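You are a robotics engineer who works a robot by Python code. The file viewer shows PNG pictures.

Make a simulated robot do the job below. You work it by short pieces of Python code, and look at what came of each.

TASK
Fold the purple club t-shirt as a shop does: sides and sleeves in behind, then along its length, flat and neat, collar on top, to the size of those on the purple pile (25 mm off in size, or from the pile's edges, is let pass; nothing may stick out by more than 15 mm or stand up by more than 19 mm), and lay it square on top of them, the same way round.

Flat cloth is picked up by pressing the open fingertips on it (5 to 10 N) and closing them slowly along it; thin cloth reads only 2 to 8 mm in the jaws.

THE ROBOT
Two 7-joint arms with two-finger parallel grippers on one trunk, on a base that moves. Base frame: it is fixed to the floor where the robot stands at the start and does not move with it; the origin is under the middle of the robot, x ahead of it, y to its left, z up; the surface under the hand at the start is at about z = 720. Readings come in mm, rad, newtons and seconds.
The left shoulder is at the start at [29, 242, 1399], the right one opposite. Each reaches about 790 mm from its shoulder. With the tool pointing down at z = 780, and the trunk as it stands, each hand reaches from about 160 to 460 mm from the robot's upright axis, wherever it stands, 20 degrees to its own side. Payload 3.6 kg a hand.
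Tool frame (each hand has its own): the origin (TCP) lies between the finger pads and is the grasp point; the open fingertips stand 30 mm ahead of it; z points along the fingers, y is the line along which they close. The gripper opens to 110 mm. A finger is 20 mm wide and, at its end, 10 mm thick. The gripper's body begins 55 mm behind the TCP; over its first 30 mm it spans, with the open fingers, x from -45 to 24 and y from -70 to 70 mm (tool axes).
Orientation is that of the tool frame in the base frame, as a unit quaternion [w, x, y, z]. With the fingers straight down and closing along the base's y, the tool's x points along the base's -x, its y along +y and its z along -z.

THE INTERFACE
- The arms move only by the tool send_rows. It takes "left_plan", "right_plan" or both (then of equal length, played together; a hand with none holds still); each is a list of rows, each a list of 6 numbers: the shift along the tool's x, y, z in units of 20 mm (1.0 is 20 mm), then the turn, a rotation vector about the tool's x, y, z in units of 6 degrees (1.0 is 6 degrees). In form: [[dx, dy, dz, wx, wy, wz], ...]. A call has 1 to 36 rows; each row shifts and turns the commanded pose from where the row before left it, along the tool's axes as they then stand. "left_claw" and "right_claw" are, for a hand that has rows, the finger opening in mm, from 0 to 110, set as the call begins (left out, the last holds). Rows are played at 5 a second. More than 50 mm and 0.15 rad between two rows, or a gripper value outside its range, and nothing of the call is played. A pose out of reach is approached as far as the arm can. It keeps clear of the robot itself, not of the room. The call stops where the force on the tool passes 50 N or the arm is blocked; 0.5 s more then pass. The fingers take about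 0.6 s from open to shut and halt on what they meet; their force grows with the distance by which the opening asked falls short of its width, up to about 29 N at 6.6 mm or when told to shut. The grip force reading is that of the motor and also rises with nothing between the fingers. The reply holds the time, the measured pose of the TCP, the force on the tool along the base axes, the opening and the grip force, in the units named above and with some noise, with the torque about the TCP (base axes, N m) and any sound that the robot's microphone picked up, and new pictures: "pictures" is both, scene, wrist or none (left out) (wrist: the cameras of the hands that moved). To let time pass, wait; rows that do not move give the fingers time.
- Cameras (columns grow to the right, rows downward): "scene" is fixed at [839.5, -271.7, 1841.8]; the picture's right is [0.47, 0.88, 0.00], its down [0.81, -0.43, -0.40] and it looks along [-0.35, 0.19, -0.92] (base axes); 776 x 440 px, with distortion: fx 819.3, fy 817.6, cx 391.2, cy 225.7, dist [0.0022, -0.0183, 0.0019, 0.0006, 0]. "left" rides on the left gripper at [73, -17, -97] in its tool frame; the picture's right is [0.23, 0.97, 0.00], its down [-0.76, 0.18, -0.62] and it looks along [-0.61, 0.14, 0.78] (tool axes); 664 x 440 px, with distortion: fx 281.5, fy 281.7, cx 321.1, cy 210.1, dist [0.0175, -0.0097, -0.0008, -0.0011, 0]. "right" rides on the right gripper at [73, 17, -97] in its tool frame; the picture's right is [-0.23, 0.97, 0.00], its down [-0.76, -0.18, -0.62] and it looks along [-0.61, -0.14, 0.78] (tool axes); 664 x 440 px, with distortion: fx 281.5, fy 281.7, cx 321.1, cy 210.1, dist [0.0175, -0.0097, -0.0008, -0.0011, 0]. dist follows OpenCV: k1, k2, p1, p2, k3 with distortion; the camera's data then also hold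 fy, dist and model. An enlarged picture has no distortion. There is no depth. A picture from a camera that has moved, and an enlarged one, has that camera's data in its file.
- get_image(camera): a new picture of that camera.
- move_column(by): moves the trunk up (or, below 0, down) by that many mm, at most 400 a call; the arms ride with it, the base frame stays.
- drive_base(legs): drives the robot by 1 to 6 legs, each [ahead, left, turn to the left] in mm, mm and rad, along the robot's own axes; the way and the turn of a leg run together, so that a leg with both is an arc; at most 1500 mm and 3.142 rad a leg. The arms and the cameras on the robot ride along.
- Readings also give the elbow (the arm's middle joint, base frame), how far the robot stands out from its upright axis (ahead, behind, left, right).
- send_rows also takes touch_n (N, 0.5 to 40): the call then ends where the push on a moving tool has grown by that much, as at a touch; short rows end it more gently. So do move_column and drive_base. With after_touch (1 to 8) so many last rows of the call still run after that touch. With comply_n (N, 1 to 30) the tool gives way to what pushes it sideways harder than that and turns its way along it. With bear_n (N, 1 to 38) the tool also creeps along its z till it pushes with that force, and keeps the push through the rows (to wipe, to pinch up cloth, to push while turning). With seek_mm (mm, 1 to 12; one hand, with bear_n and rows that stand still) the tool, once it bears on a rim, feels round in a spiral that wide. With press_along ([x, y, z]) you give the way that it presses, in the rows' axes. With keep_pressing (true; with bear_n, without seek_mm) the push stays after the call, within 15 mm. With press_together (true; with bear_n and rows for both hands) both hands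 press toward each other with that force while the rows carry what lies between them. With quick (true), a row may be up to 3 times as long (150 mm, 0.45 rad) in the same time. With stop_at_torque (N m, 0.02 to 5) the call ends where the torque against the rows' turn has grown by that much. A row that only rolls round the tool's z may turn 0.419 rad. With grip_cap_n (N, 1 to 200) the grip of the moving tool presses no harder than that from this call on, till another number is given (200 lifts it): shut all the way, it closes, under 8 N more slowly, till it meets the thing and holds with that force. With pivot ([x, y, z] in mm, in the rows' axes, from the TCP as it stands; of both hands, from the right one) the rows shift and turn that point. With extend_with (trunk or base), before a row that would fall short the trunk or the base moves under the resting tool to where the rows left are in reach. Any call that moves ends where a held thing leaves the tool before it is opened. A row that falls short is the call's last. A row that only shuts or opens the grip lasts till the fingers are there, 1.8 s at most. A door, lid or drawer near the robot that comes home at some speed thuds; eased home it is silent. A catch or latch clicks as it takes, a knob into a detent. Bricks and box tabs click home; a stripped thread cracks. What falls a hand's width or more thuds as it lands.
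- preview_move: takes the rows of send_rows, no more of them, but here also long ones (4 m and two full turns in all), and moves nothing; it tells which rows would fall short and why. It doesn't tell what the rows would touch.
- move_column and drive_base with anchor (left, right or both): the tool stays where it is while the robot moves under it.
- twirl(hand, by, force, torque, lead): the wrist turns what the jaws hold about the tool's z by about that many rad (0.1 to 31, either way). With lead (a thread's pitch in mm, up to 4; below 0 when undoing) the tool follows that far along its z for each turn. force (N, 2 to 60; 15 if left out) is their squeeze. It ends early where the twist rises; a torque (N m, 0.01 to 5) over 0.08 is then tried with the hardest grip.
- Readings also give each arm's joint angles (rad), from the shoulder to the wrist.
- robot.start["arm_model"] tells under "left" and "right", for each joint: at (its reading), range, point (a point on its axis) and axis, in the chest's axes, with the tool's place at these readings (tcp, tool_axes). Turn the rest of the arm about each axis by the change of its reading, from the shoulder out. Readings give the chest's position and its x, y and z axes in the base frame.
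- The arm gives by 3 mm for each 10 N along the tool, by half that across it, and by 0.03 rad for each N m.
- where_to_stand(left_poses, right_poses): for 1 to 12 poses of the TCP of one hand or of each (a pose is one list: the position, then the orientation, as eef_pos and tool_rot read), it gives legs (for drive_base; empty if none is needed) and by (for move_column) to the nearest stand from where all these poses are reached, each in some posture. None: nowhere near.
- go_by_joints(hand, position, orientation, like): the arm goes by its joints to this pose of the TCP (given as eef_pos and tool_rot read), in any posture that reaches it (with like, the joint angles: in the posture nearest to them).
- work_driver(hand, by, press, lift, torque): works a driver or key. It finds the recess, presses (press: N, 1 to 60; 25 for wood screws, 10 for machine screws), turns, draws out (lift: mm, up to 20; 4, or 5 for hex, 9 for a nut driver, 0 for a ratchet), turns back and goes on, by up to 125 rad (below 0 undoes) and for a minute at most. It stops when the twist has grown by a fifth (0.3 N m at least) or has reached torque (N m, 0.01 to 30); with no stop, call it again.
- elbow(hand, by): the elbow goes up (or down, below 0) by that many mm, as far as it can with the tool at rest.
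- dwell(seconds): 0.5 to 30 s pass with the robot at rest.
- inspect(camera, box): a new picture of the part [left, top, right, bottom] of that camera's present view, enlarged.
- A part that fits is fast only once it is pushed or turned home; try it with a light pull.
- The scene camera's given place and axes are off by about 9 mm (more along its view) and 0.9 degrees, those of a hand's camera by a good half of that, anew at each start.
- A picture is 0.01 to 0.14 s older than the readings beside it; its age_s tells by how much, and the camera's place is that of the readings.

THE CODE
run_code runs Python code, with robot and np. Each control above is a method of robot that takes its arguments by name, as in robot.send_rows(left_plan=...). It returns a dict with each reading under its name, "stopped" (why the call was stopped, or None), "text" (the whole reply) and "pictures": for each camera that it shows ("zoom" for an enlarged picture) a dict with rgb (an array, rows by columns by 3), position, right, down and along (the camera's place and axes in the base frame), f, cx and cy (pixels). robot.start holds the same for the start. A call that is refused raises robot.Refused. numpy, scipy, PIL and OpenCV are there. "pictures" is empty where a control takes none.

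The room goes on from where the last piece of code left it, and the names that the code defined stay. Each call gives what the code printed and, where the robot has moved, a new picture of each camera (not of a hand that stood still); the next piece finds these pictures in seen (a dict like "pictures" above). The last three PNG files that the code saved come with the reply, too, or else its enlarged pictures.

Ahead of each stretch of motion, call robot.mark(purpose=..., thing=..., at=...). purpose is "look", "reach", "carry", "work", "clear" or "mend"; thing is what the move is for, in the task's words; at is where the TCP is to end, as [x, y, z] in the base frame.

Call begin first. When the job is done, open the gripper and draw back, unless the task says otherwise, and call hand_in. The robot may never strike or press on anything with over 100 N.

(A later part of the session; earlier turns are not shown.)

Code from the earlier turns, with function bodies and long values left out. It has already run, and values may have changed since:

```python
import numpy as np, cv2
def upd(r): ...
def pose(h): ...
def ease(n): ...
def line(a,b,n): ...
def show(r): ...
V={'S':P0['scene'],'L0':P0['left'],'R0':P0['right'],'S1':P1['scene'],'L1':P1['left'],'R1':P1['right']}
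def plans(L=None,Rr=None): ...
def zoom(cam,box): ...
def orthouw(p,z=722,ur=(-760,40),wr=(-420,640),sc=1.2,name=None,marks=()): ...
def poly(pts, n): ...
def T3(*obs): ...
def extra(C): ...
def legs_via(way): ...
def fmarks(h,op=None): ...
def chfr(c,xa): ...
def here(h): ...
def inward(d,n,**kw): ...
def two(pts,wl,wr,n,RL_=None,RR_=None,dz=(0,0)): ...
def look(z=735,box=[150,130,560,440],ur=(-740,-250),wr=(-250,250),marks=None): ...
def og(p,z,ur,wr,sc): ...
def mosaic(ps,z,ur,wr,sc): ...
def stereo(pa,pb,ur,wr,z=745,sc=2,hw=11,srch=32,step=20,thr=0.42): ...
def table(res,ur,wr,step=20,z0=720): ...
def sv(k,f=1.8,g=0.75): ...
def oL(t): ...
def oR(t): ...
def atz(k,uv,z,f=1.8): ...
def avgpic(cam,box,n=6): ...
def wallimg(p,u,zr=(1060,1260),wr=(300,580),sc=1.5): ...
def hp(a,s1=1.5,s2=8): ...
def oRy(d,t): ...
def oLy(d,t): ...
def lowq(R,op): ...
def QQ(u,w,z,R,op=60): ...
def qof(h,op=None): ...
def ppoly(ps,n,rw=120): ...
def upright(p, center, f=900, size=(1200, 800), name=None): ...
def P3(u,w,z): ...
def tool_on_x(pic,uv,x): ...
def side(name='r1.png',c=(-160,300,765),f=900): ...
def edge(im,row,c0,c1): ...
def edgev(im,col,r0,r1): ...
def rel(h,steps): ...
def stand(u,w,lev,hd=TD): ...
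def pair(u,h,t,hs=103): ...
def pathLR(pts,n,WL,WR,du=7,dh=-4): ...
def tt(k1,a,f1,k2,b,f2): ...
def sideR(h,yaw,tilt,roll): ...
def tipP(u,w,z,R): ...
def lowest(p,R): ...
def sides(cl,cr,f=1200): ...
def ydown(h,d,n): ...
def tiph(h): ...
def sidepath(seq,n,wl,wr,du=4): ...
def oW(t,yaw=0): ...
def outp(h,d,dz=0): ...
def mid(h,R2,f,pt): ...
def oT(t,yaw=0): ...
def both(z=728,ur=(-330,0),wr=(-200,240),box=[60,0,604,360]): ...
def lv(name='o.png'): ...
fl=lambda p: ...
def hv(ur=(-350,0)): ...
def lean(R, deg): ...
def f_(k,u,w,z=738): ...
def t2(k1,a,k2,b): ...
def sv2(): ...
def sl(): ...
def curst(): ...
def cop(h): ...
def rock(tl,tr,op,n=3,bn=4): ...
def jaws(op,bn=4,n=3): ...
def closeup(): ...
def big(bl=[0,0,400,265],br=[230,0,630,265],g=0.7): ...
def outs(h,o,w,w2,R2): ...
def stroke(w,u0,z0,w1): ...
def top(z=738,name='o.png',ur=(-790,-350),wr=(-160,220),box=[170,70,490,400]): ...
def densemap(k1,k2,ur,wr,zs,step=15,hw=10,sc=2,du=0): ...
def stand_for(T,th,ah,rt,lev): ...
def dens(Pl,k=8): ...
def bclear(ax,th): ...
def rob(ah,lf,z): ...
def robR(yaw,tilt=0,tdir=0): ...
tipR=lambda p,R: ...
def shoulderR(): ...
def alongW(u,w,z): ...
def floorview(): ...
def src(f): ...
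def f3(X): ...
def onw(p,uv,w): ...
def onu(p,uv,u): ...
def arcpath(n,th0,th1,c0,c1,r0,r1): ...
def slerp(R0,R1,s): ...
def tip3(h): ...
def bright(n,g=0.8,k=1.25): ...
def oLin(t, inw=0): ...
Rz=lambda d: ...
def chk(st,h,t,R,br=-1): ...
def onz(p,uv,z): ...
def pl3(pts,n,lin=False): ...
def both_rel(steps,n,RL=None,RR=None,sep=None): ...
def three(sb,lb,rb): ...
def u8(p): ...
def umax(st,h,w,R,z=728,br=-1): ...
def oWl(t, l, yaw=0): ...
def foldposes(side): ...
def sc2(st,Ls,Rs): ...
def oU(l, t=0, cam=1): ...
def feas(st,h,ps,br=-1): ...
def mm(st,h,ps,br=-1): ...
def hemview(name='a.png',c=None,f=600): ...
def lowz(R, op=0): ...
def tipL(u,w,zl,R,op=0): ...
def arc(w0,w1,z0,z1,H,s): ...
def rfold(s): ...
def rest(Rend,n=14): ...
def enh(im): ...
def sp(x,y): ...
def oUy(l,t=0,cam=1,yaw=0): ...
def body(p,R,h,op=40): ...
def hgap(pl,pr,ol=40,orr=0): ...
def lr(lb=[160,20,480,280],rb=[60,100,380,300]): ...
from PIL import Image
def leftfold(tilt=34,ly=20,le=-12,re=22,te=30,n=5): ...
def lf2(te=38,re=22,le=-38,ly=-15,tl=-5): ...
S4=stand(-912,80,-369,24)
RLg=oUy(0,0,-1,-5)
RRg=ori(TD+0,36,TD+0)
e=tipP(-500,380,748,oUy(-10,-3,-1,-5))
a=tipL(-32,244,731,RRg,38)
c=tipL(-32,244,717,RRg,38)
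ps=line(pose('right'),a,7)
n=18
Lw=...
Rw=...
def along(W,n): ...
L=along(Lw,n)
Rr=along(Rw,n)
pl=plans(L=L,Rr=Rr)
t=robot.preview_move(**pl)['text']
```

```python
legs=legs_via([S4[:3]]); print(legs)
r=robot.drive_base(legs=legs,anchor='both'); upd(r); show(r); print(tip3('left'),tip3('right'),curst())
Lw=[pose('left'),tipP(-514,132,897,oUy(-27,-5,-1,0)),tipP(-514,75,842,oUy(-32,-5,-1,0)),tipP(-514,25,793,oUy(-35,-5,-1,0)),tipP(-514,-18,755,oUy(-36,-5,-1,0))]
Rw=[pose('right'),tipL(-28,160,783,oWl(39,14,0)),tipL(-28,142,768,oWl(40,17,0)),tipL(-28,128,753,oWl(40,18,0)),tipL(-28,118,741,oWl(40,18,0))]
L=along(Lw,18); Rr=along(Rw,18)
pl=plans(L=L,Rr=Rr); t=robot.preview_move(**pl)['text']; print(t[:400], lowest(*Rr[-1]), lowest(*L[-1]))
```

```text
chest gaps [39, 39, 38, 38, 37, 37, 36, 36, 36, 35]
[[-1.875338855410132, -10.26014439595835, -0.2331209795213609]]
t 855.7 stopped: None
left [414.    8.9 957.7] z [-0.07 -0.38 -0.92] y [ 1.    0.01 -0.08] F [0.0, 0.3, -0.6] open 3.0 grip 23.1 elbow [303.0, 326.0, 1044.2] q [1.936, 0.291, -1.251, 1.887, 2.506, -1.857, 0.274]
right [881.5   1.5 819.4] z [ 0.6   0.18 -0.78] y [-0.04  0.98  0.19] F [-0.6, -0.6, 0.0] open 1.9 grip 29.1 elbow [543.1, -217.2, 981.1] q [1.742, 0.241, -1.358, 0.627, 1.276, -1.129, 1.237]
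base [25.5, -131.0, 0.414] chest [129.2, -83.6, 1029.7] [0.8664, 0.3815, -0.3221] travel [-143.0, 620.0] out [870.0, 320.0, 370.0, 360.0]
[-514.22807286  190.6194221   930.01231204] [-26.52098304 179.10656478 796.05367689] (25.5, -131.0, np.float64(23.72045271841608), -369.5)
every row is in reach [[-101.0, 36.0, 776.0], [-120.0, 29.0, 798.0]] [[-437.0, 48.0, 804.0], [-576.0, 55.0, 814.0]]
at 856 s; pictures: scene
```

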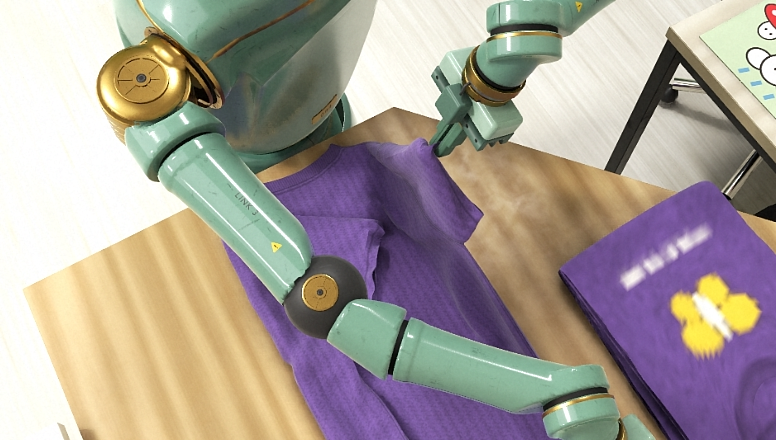

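```python
Lw=[pose('left'),tipP(-514,160,903,oUy(-25,-5,-1,0)),tipP(-514,110,862,oUy(-30,-5,-1,0)),tipP(-514,50,808,oUy(-34,-5,-1,0)),tipP(-514,-8,754,oUy(-36,-5,-1,0))]
Rw=[pose('right'),tipL(-28,168,782,oWl(39,13,0)),tipL(-28,150,770,oWl(40,16,0)),tipL(-28,133,755,oWl(40,18,0)),tipL(-28,120,741,oWl(40,18,0))]
L=along(Lw,18); Rr=along(Rw,18)
pl=plans(L=L,Rr=Rr); t=robot.preview_move(**pl)['text']; print(t[:400])
if 'every row' in t:
    r=robot.send_rows(**pl); upd(r); show(r)
    p=avgpic('scene',[140,100,600,440],4)
    orthouw(u8(p),735,(-760,-100),(-200,330),1.7,'b.png'); bright('b.png')
    V['r']=u8(avgpic('right',[0,0,664,300],4))
    orthouw(V['r'],735,(-160,20),(-50,300),3,'a.png'); bright('a.png',0.8,1.2)
```

```text
every row is in reach
t 860.4 stopped: None
left [ 422.8 -183.2  777.8] z [-0.07 -0.59 -0.8 ] y [ 1.   -0.01 -0.07] F [-0.1, 0.6, -0.3] open 3.0 grip 22.5 elbow [320.9, 189.1, 877.2] q [1.381, -0.131, -1.408, 1.641, 1.747, -1.461, 0.098]
right [881.3 -60.6 772.4] z [ 0.63  0.26 -0.73] y [-0.04  0.95  0.31] F [-0.5, -0.2, 0.4] open 1.9 grip 29.0 elbow [547.0, -303.0, 946.0] q [1.599, 0.51, -1.346, 0.941, 1.166, -0.951, 1.332]
base [25.5, -130.9, 0.414] chest [129.2, -83.8, 1029.9] [0.8663, 0.382, -0.322] travel [-143.0, 620.0] out [840.0, 320.0, 300.0, 440.0]
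["left joints allow a turn about the tool's z of: [3.142, -2.967]", "right joints allow a turn about the tool's z of: [1.745, -4.363]"]
at 861 s; pictures: scene, right, left, b.png, a.png
```

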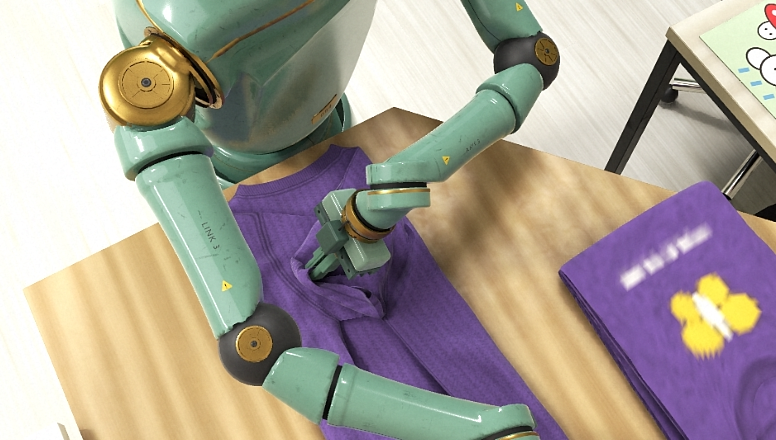

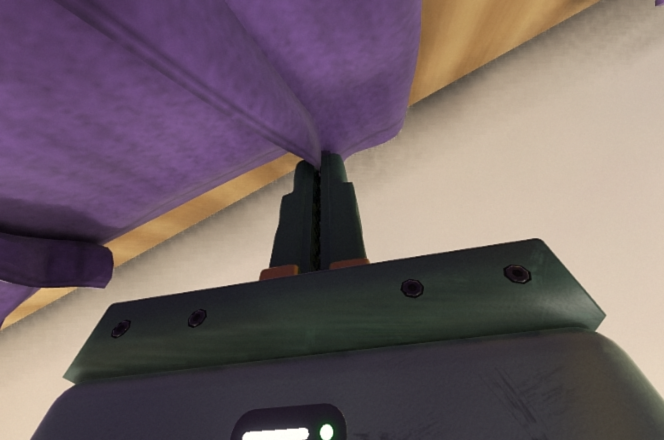

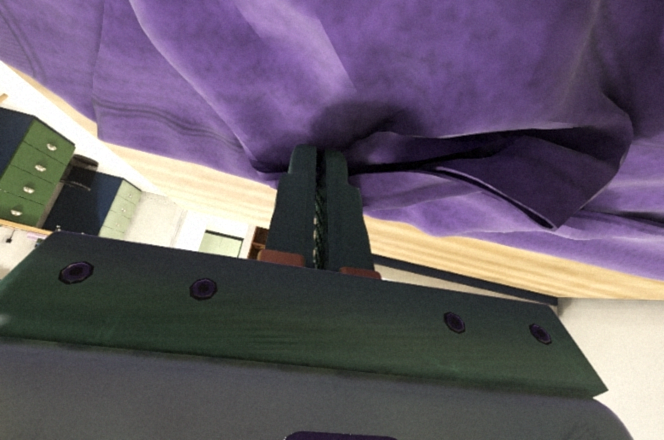

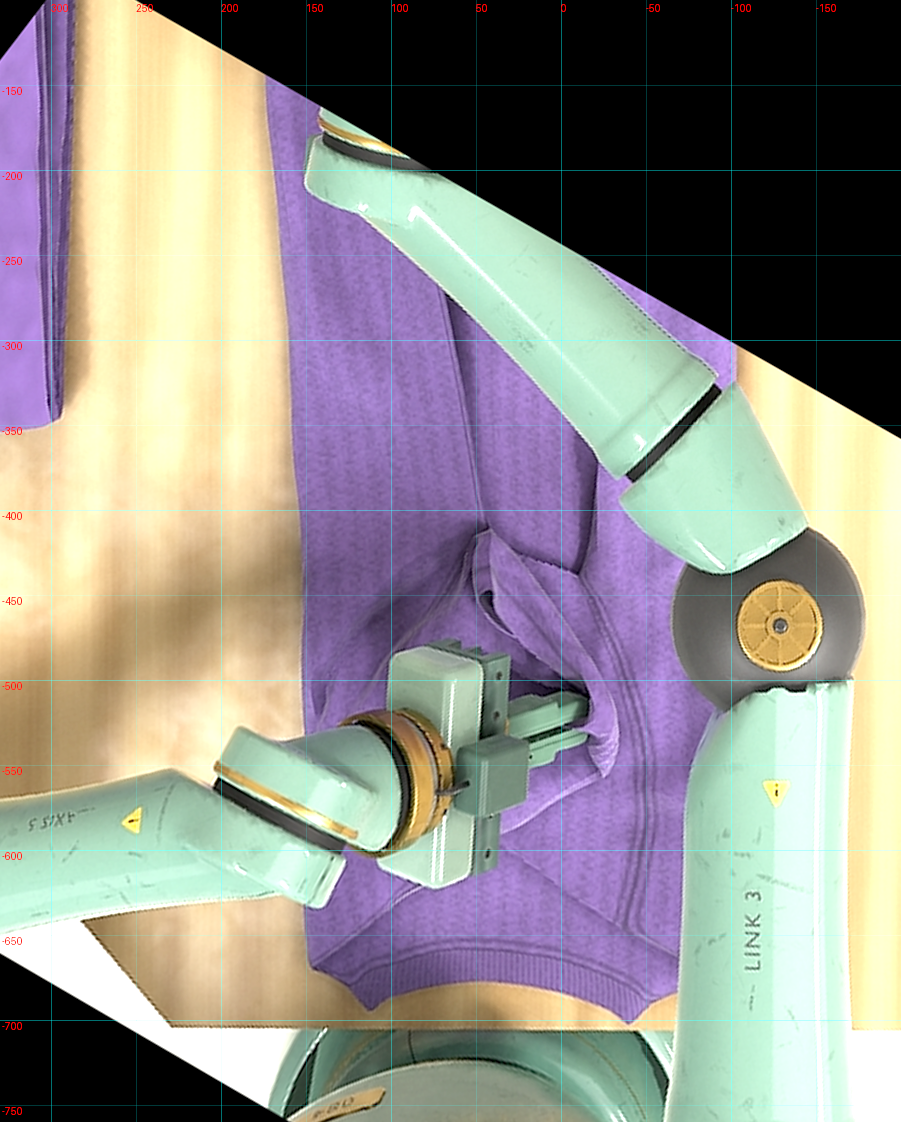

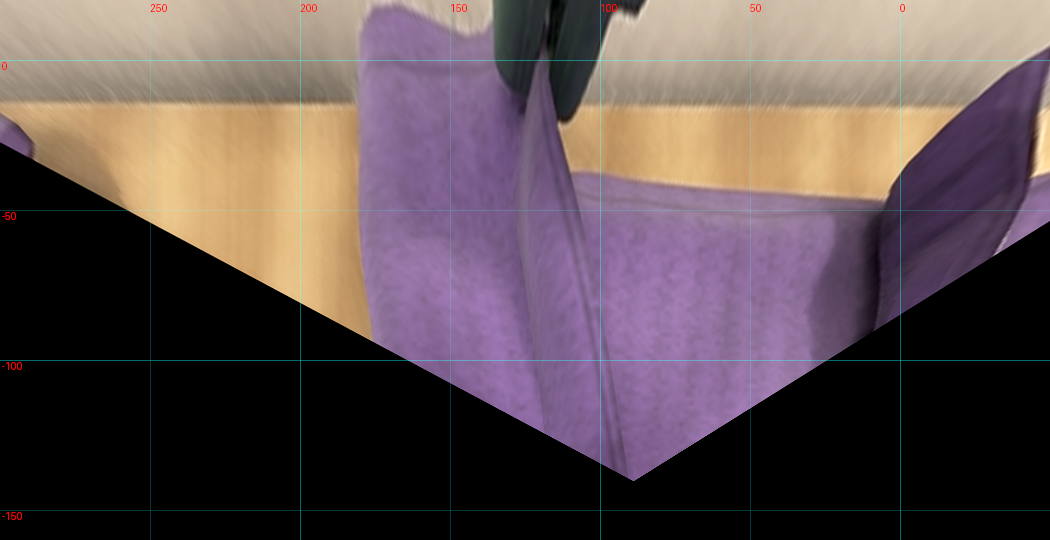

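```python
LwA=[pose('left'),tipP(-512,50,815,oUy(-33,-5,-1,0)),tipP(-511,120,882,oUy(-28,-5,-1,0)),tipP(-510,200,920,oUy(-22,-5,-1,0)),tipP(-510,290,900,oUy(-18,-5,-1,0))]
RwA=[pose('right'),tipL(-30,133,757,oWl(40,18,0)),tipL(-31,152,776,oWl(40,16,0)),tipL(-32,175,786,oWl(40,15,0)),tipL(-32,195,782,oWl(41,15,0))]
LA=along(LwA,18); RA=along(RwA,18)
LwB=[LwA[-1],tipP(-509,262,875,oUy(-20,-5,-1,0)),tipP(-508,218,880,oUy(-22,-5,-1,0)),tipP(-508,175,882,oUy(-25,-5,-1,0)),tipP(-508,135,855,oUy(-28,-5,-1,0)),tipP(-508,95,820,oUy(-31,-5,-1,0)),tipP(-508,58,785,oUy(-34,-5,-1,0)),tipP(-508,28,754,oUy(-36,-5,-1,0))]
RwB=[RwA[-1],tipL(-32,192,778,oWl(41,15,0)),tipL(-32,182,780,oWl(41,15,0)),tipL(-32,168,780,oWl(40,15,0)),tipL(-31,152,772,oWl(40,16,0)),tipL(-31,137,761,oWl(40,17,0)),tipL(-30,124,750,oWl(40,18,0)),tipL(-30,113,740,oWl(40,18,0))]
LB=along(LwB,18); RB=along(RwB,18)
pl=plans(L=LA+LB,Rr=RA+RB); t=robot.preview_move(**pl)['text']; print(t[:400], np.abs(np.array(pl['left_plan'])).max(0))
if 'every row' in t:
    robot.mark(purpose='mend',thing="left side fold of the purple t-shirt",at=[float(x) for x in LB[-1][0]])
    r=robot.send_rows(**plans(L=LA,Rr=RA)); upd(r); show(r)
    V['s']=u8(avgpic('scene',[330,100,620,440],4)); a_=V['s']['rgb']
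    Image.fromarray(a_).resize((int(a_.shape[1]*1.6),int(a_.shape[0]*1.6)),Image.BICUBIC).save('c.png'); bright('c.png',0.85,1.15)
```

```text
every row is in reach [1.04903269 0.1030125  1.28172014 0.00767403 0.27603749 0.02415015]
t 864.6 stopped: None
left [412.9 106.7 929.7] z [-0.07 -0.31 -0.95] y [ 1.    0.02 -0.08] F [-0.1, 0.1, -0.7] open 2.9 grip 22.6 elbow [252.0, 383.0, 1031.1] q [1.894, 0.538, -1.281, 1.941, 2.546, -1.963, 0.143]
right [873.9  16.3 813.1] z [ 0.65  0.22 -0.73] y [-0.05  0.97  0.26] F [-0.5, -0.5, 0.2] open 1.9 grip 29.1 elbow [543.9, -229.0, 967.3] q [1.691, 0.279, -1.34, 0.761, 1.136, -1.075, 1.381]
base [25.5, -130.9, 0.414] chest [129.3, -83.7, 1029.8] [0.8663, 0.3819, -0.3221] travel [-143.0, 620.0] out [870.0, 320.0, 450.0, 370.0]
["left joints allow a turn about the tool's z of: [3.665, -3.665]", "right joints allow a turn about the tool's z of: [1.745, -4.363]"]
at 865 s; pictures: scene, right, left, c.png
```

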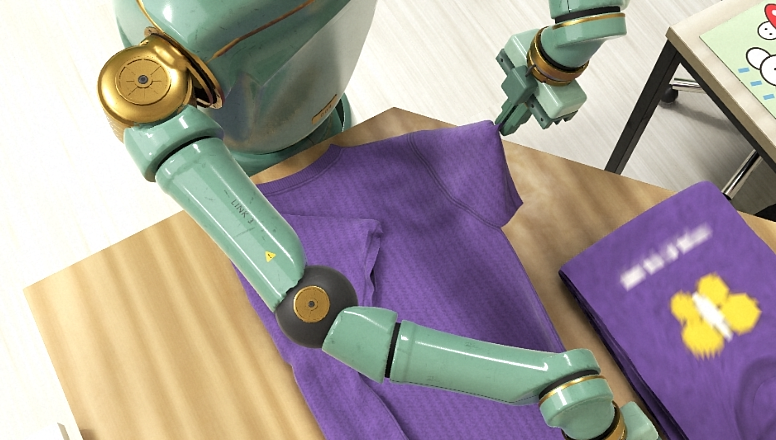

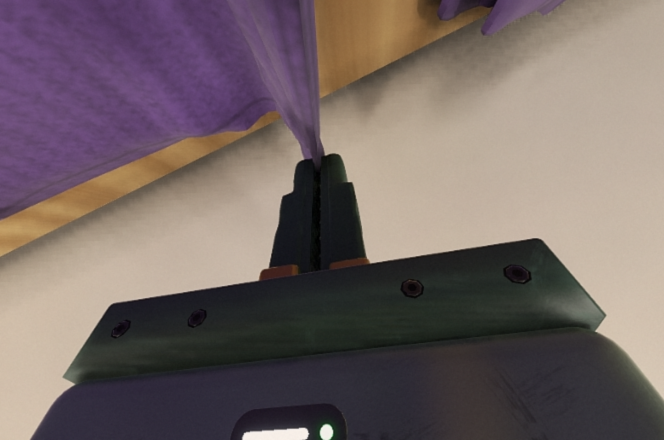

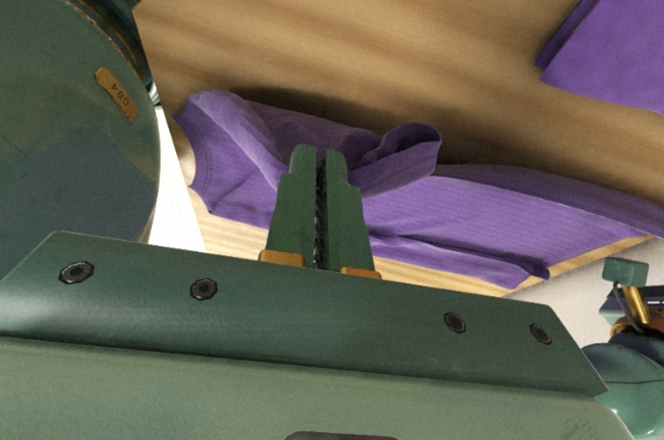

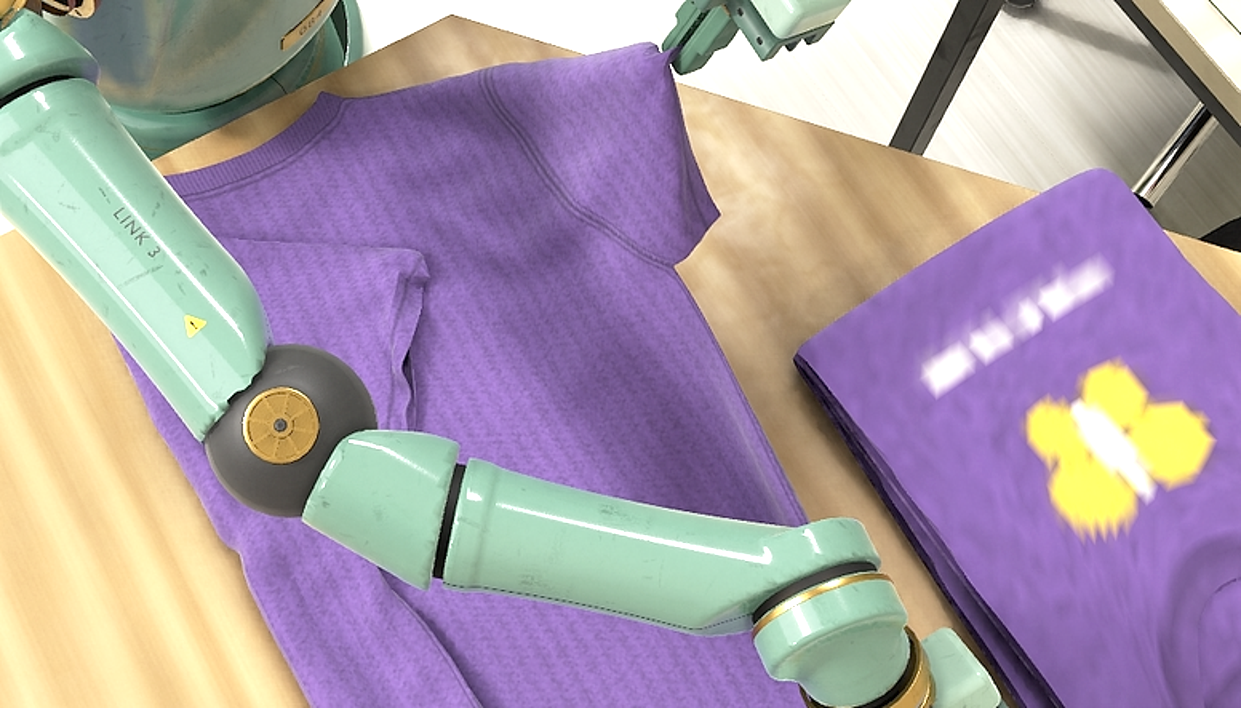

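```python
LwB[0]=pose('left'); RwB[0]=pose('right')
LB=along(LwB,20); RB=along(RwB,20)
r=robot.send_rows(**plans(L=LB,Rr=RB)); upd(r); show(r)
p=avgpic('scene',[140,100,600,440],4)
orthouw(u8(p),735,(-760,-100),(-200,330),1.7,'b.png'); bright('b.png')
V['r']=u8(avgpic('right',[0,0,664,300],4))
orthouw(V['r'],738,(-160,20),(-50,300),3,'a.png'); bright('a.png',0.8,1.2)
```

```text
t 869.4 stopped: None
left [ 425.3 -147.5  777.7] z [-0.06 -0.58 -0.81] y [ 1.   -0.01 -0.07] F [-0.4, 0.6, -0.4] open 2.9 grip 22.7 elbow [312.1, 216.9, 869.1] q [1.36, -0.038, -1.36, 1.71, 1.778, -1.525, 0.084]
right [879.6 -67.5 770.6] z [ 0.64  0.26 -0.73] y [-0.04  0.95  0.31] F [-0.1, -0.2, 0.2] open 1.9 grip 29.0 elbow [546.0, -312.1, 942.9] q [1.59, 0.539, -1.346, 0.984, 1.141, -0.953, 1.358]
base [25.5, -130.9, 0.414] chest [129.5, -83.6, 1029.2] [0.866, 0.3818, -0.3228] travel [-143.0, 620.0] out [840.0, 320.0, 300.0, 440.0]
["left joints allow a turn about the tool's z of: [3.142, -2.967]", "right joints allow a turn about the tool's z of: [1.745, -4.363]"]
at 870 s; pictures: scene, right, left, b.png, a.png
```

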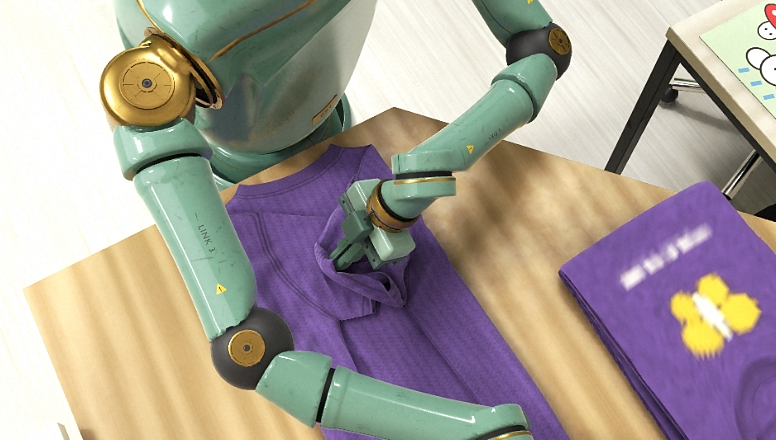

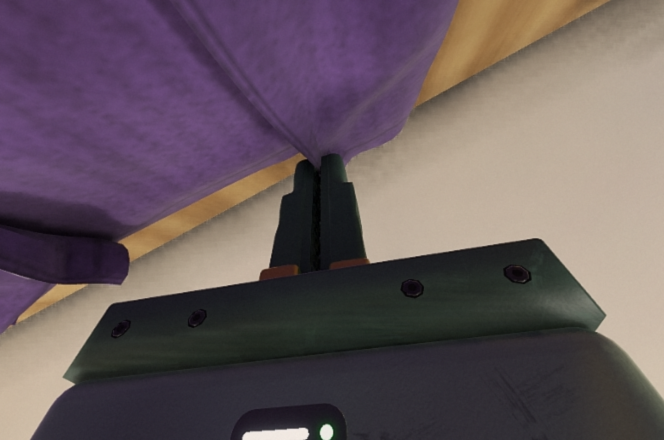

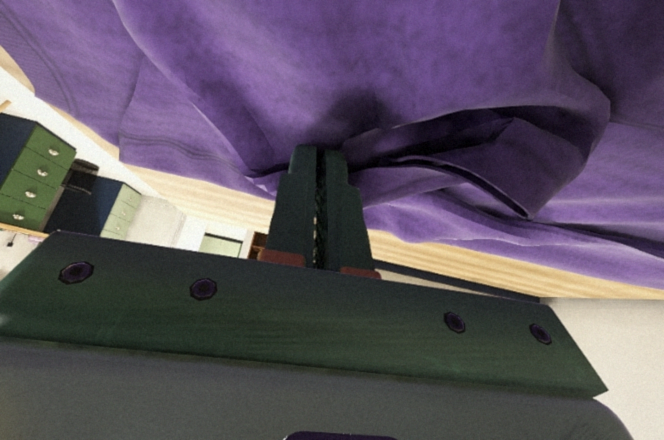

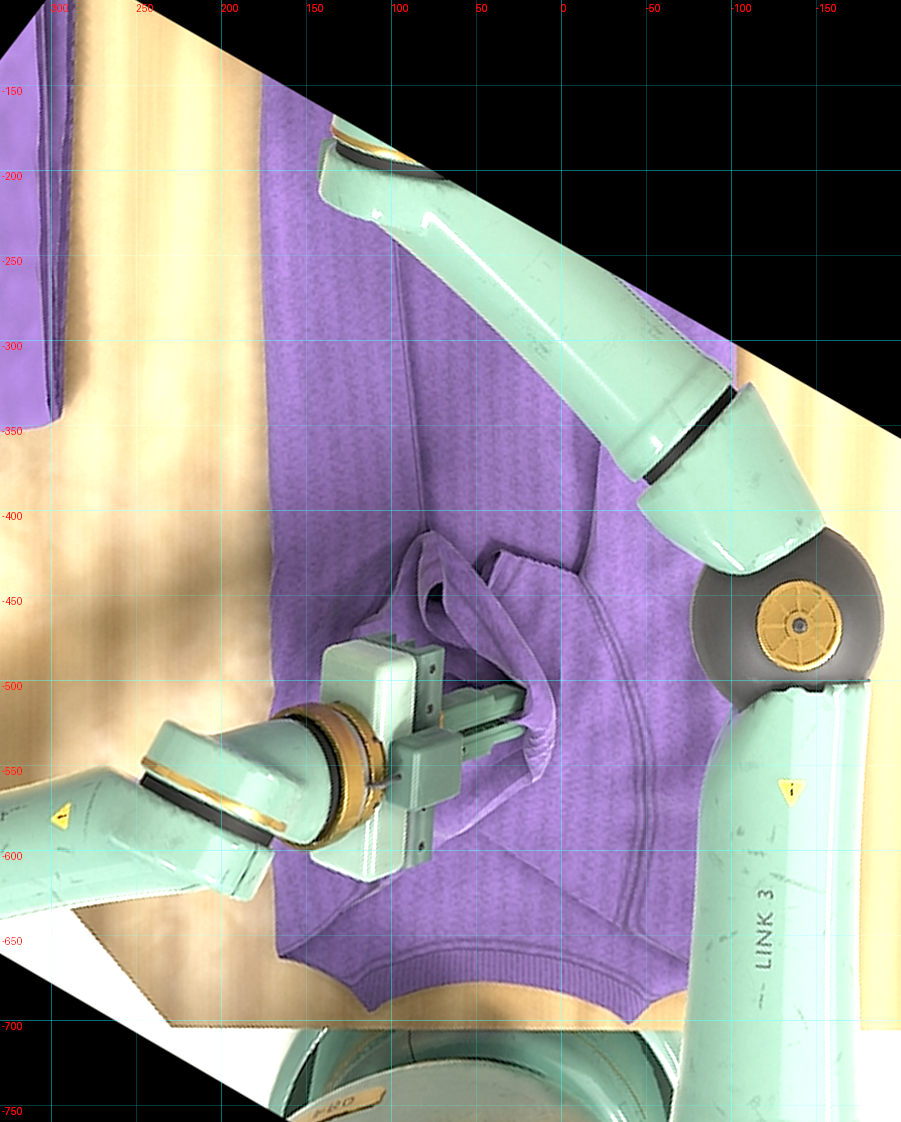

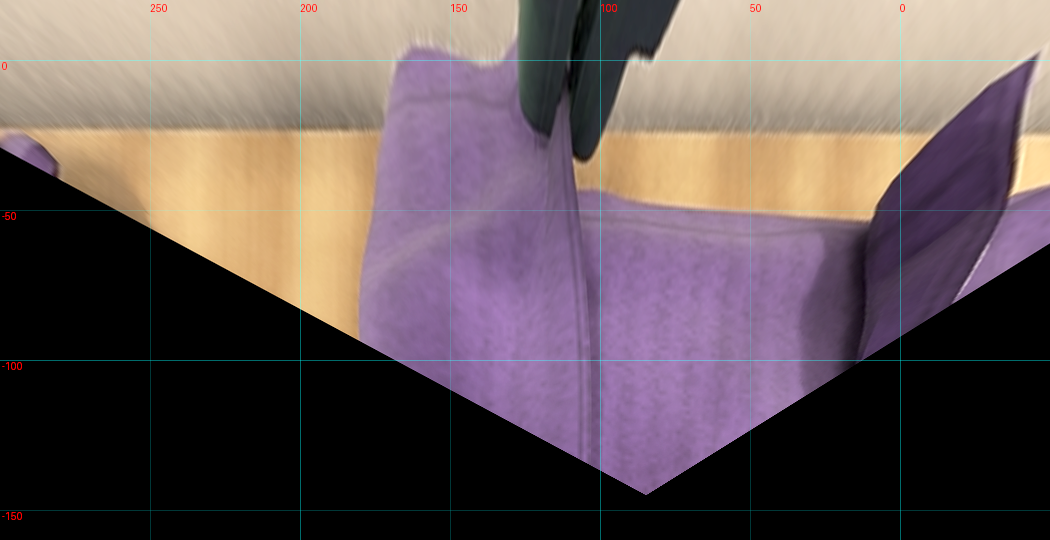

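```python
V['s']=u8(avgpic('scene',[290,190,440,330],5)); a_=V['s']['rgb']
Image.fromarray(a_).resize((a_.shape[1]*2,a_.shape[0]*2),Image.BICUBIC).save('a.png'); bright('a.png',0.8,1.2)
V['l']=u8(avgpic('left',[100,0,664,300],4)); a_=V['l']['rgb']
Image.fromarray(a_).resize((a_.shape[1]*2,a_.shape[0]*2),Image.BICUBIC).save('b.png'); bright('b.png',0.7,1.15)
```

```text
at 870 s; pictures: a.png, b.png
```

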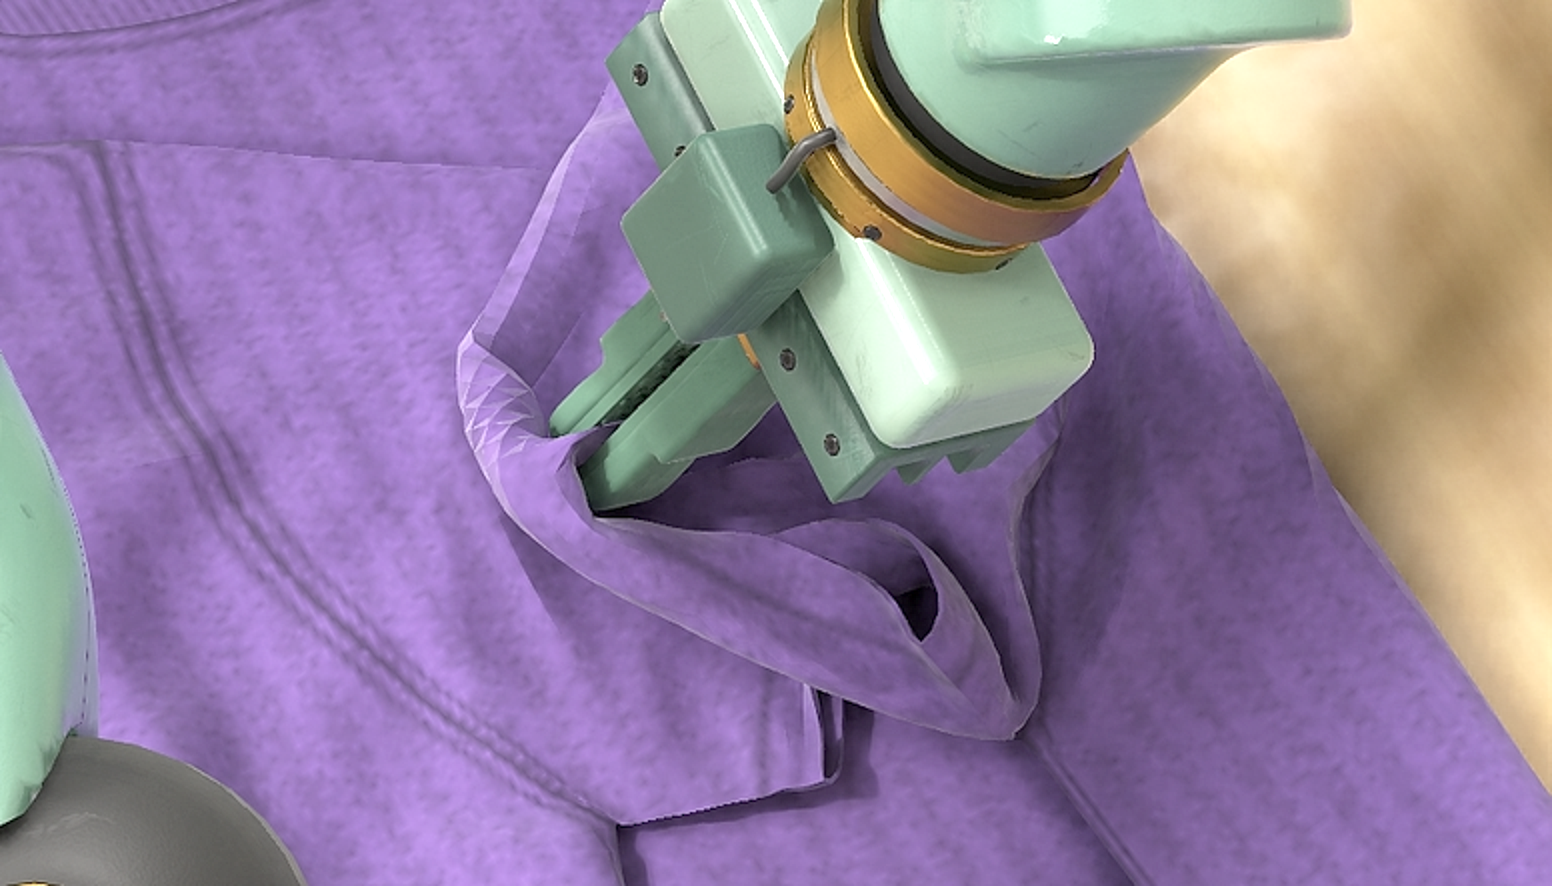

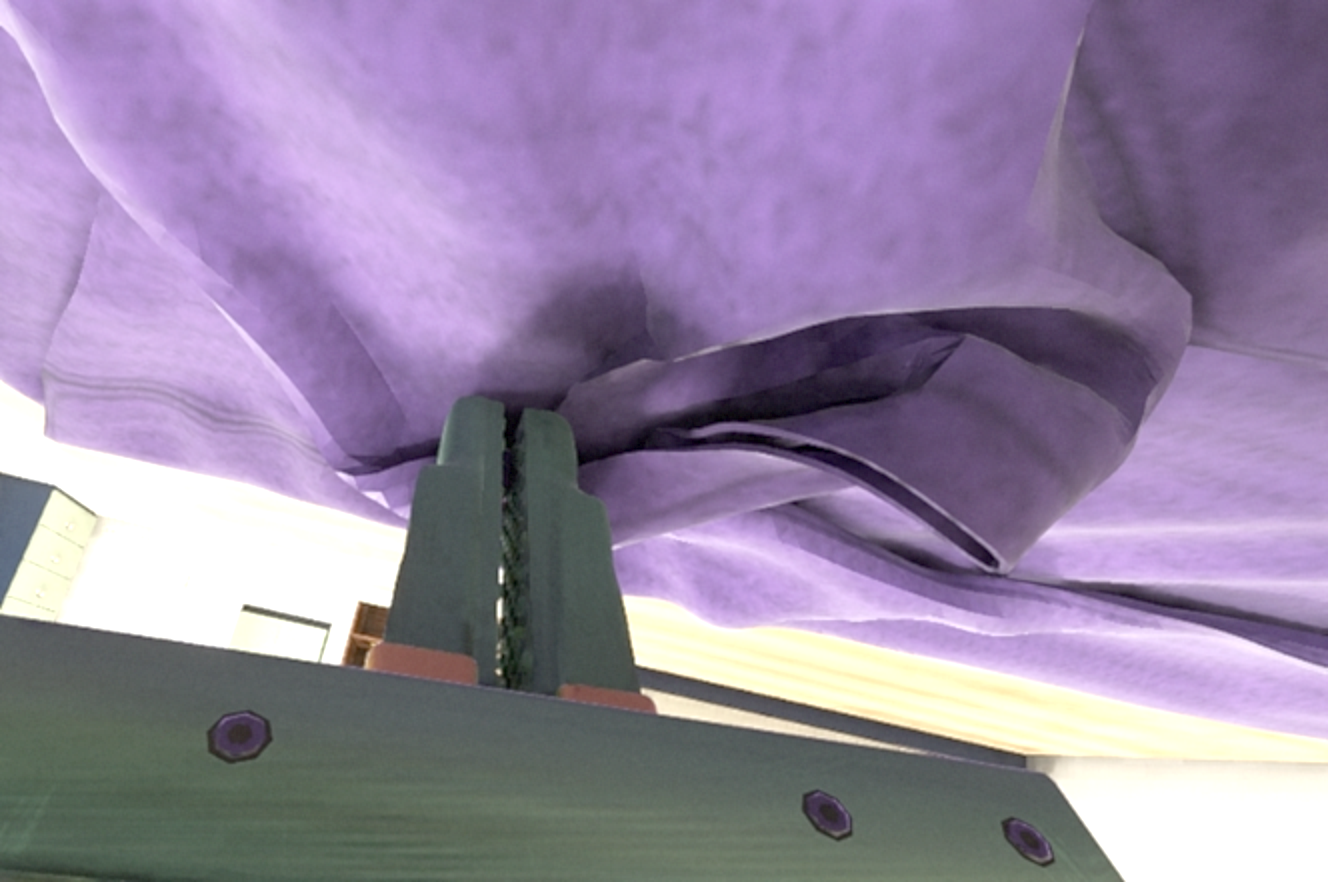

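```python
RLs=oUy(-36,-5,-1,0); Rx=oWl(40,12,0)
L=[pose('left')]*2+ppoly([pose('left'),tipL(-508,20,739,RLs,24),tipL(-503,-20,738,RLs,24),tipL(-500,-48,742,RLs,24),tipL(-500,-50,775,RLs,24),tipP(-505,40,850,oUy(-28,-5,-1,0)),tipP(-500,130,870,oUy(-20,-5,-1,0))],24)
Rr=[pose('right'),tipL(-30,113,738,oWl(40,16,0),22)]+ppoly([tipL(-30,113,738,oWl(40,16,0),22),tipL(-31,104,735,oWl(40,14,0),22),tipL(-33,88,738,Rx,22),tipL(-45,72,770,Rx,22),tipL(-110,50,825,oWl(28,5,0),22)],24)
pl=plans(L=L,Rr=Rr); t=robot.preview_move(**pl)['text']; print(t[:400], np.abs(np.array(pl['left_plan'])).max(0))
if 'every row' in t:
    robot.mark(purpose='clear',thing="left sleeve and hem corner of the purple t-shirt",at=[float(x) for x in L[-1][0]])
    r=robot.send_rows(left_claw=24,right_claw=22,**pl); upd(r); show(r)
    p=avgpic('scene',[140,100,600,440],4)
    orthouw(u8(p),738,(-760,-100),(-200,330),1.7,'b.png'); bright('b.png')
    V['r']=u8(avgpic('right',[0,0,664,300],4))
    orthouw(V['r'],733,(-200,20),(-150,230),3,'a.png'); bright('a.png',0.8,1.2)
```

```text
every row is in reach [0.62505942 0.10968085 0.76997037 0.00466893 0.21218614 0.02658031]
t 876.1 stopped: None
left [431.4 -51.6 897.2] z [-0.07 -0.35 -0.94] y [ 1.    0.02 -0.08] F [-0.3, 0.3, -0.4] open 23.8 grip 0.0 elbow [335.0, 271.2, 999.9] q [1.801, 0.091, -1.307, 1.796, 2.285, -1.843, 0.333]
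right [ 808.8 -128.1  857.7] z [ 0.46  0.1  -0.88] y [-0.04  1.    0.09] F [-0.2, -0.2, 0.0] open 22.1 grip 0.0 elbow [546.0, -377.0, 1000.0] q [1.782, 0.761, -1.372, 1.384, 1.573, -1.59, 1.501]
base [25.5, -130.9, 0.414] chest [129.6, -83.7, 1029.2] [0.866, 0.3818, -0.3229] travel [-143.0, 620.0] out [750.0, 320.0, 310.0, 500.0]
["left joints allow a turn about the tool's z of: [4.014, -3.491]", "right joints allow a turn about the tool's z of: [1.396, -4.363]"]
at 876 s; pictures: scene, right, left, b.png, a.png
```

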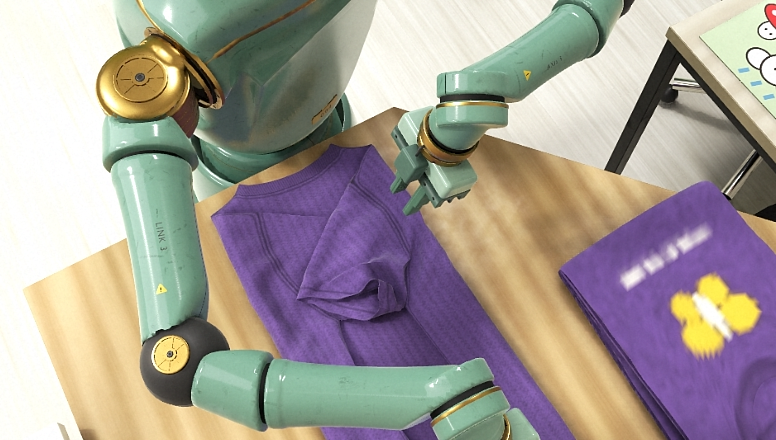

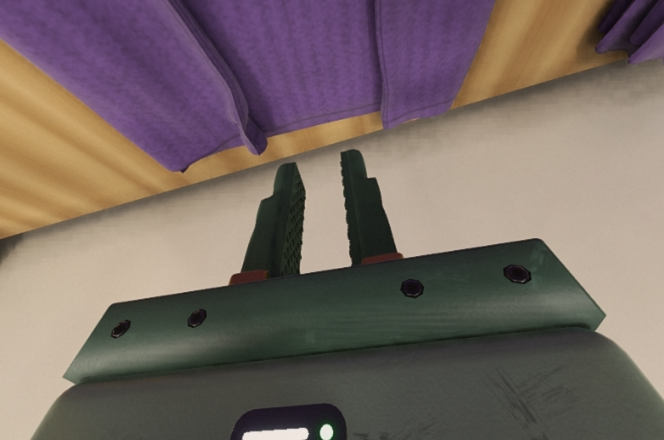

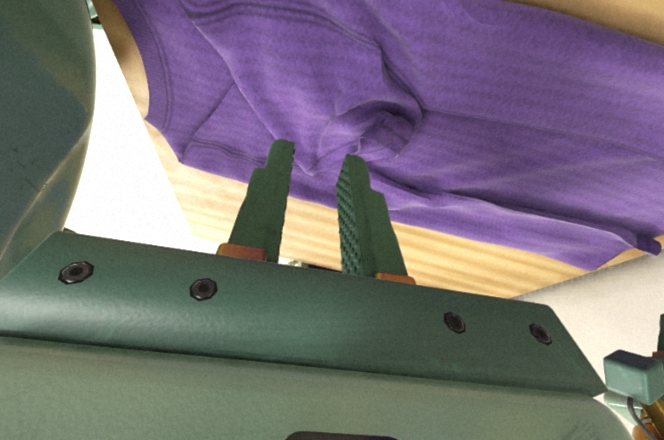

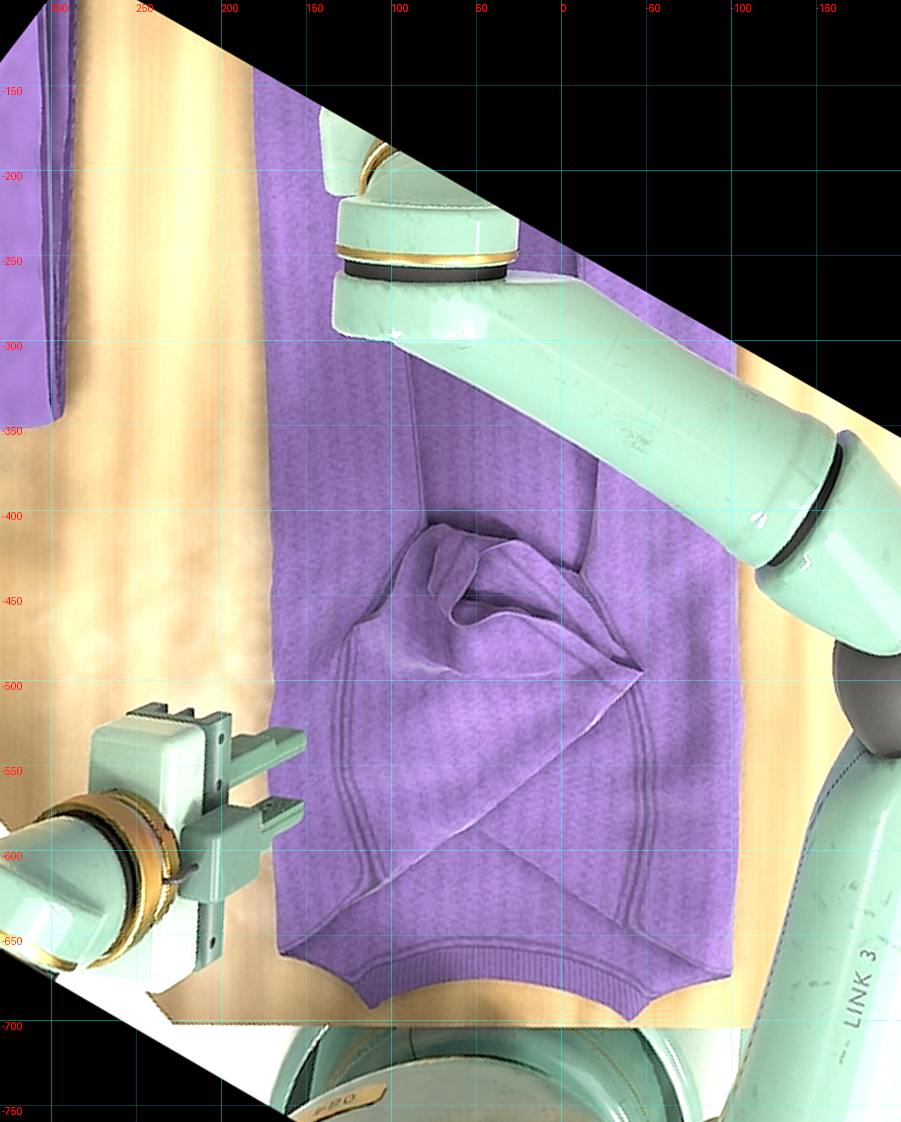

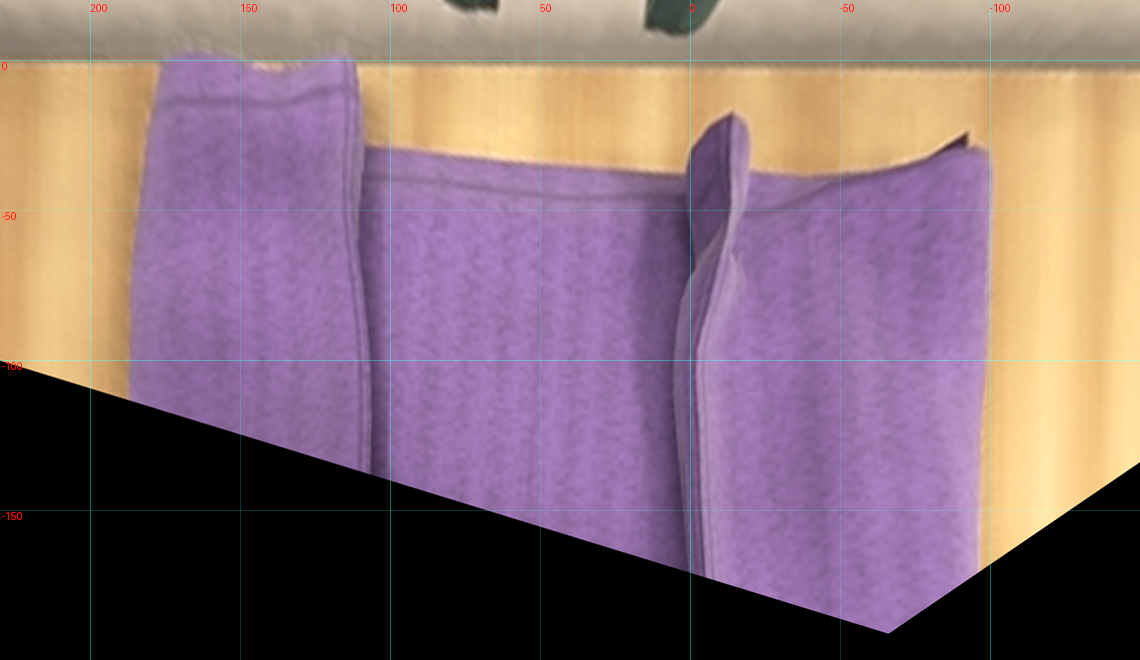

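```python
V['s']=u8(avgpic('scene',[290,220,430,340],6)); a_=V['s']['rgb']
Image.fromarray(a_).resize((a_.shape[1]*2,a_.shape[0]*2),Image.BICUBIC).save('a.png'); bright('a.png',0.8,1.2)
V['l']=u8(avgpic('left',[270,40,480,200],6)); a_=V['l']['rgb']
Image.fromarray(a_).resize((a_.shape[1]*2,a_.shape[0]*2),Image.BICUBIC).save('b.png'); bright('b.png',0.85,1.15)
```

```text
at 876 s; pictures: a.png, b.png
```

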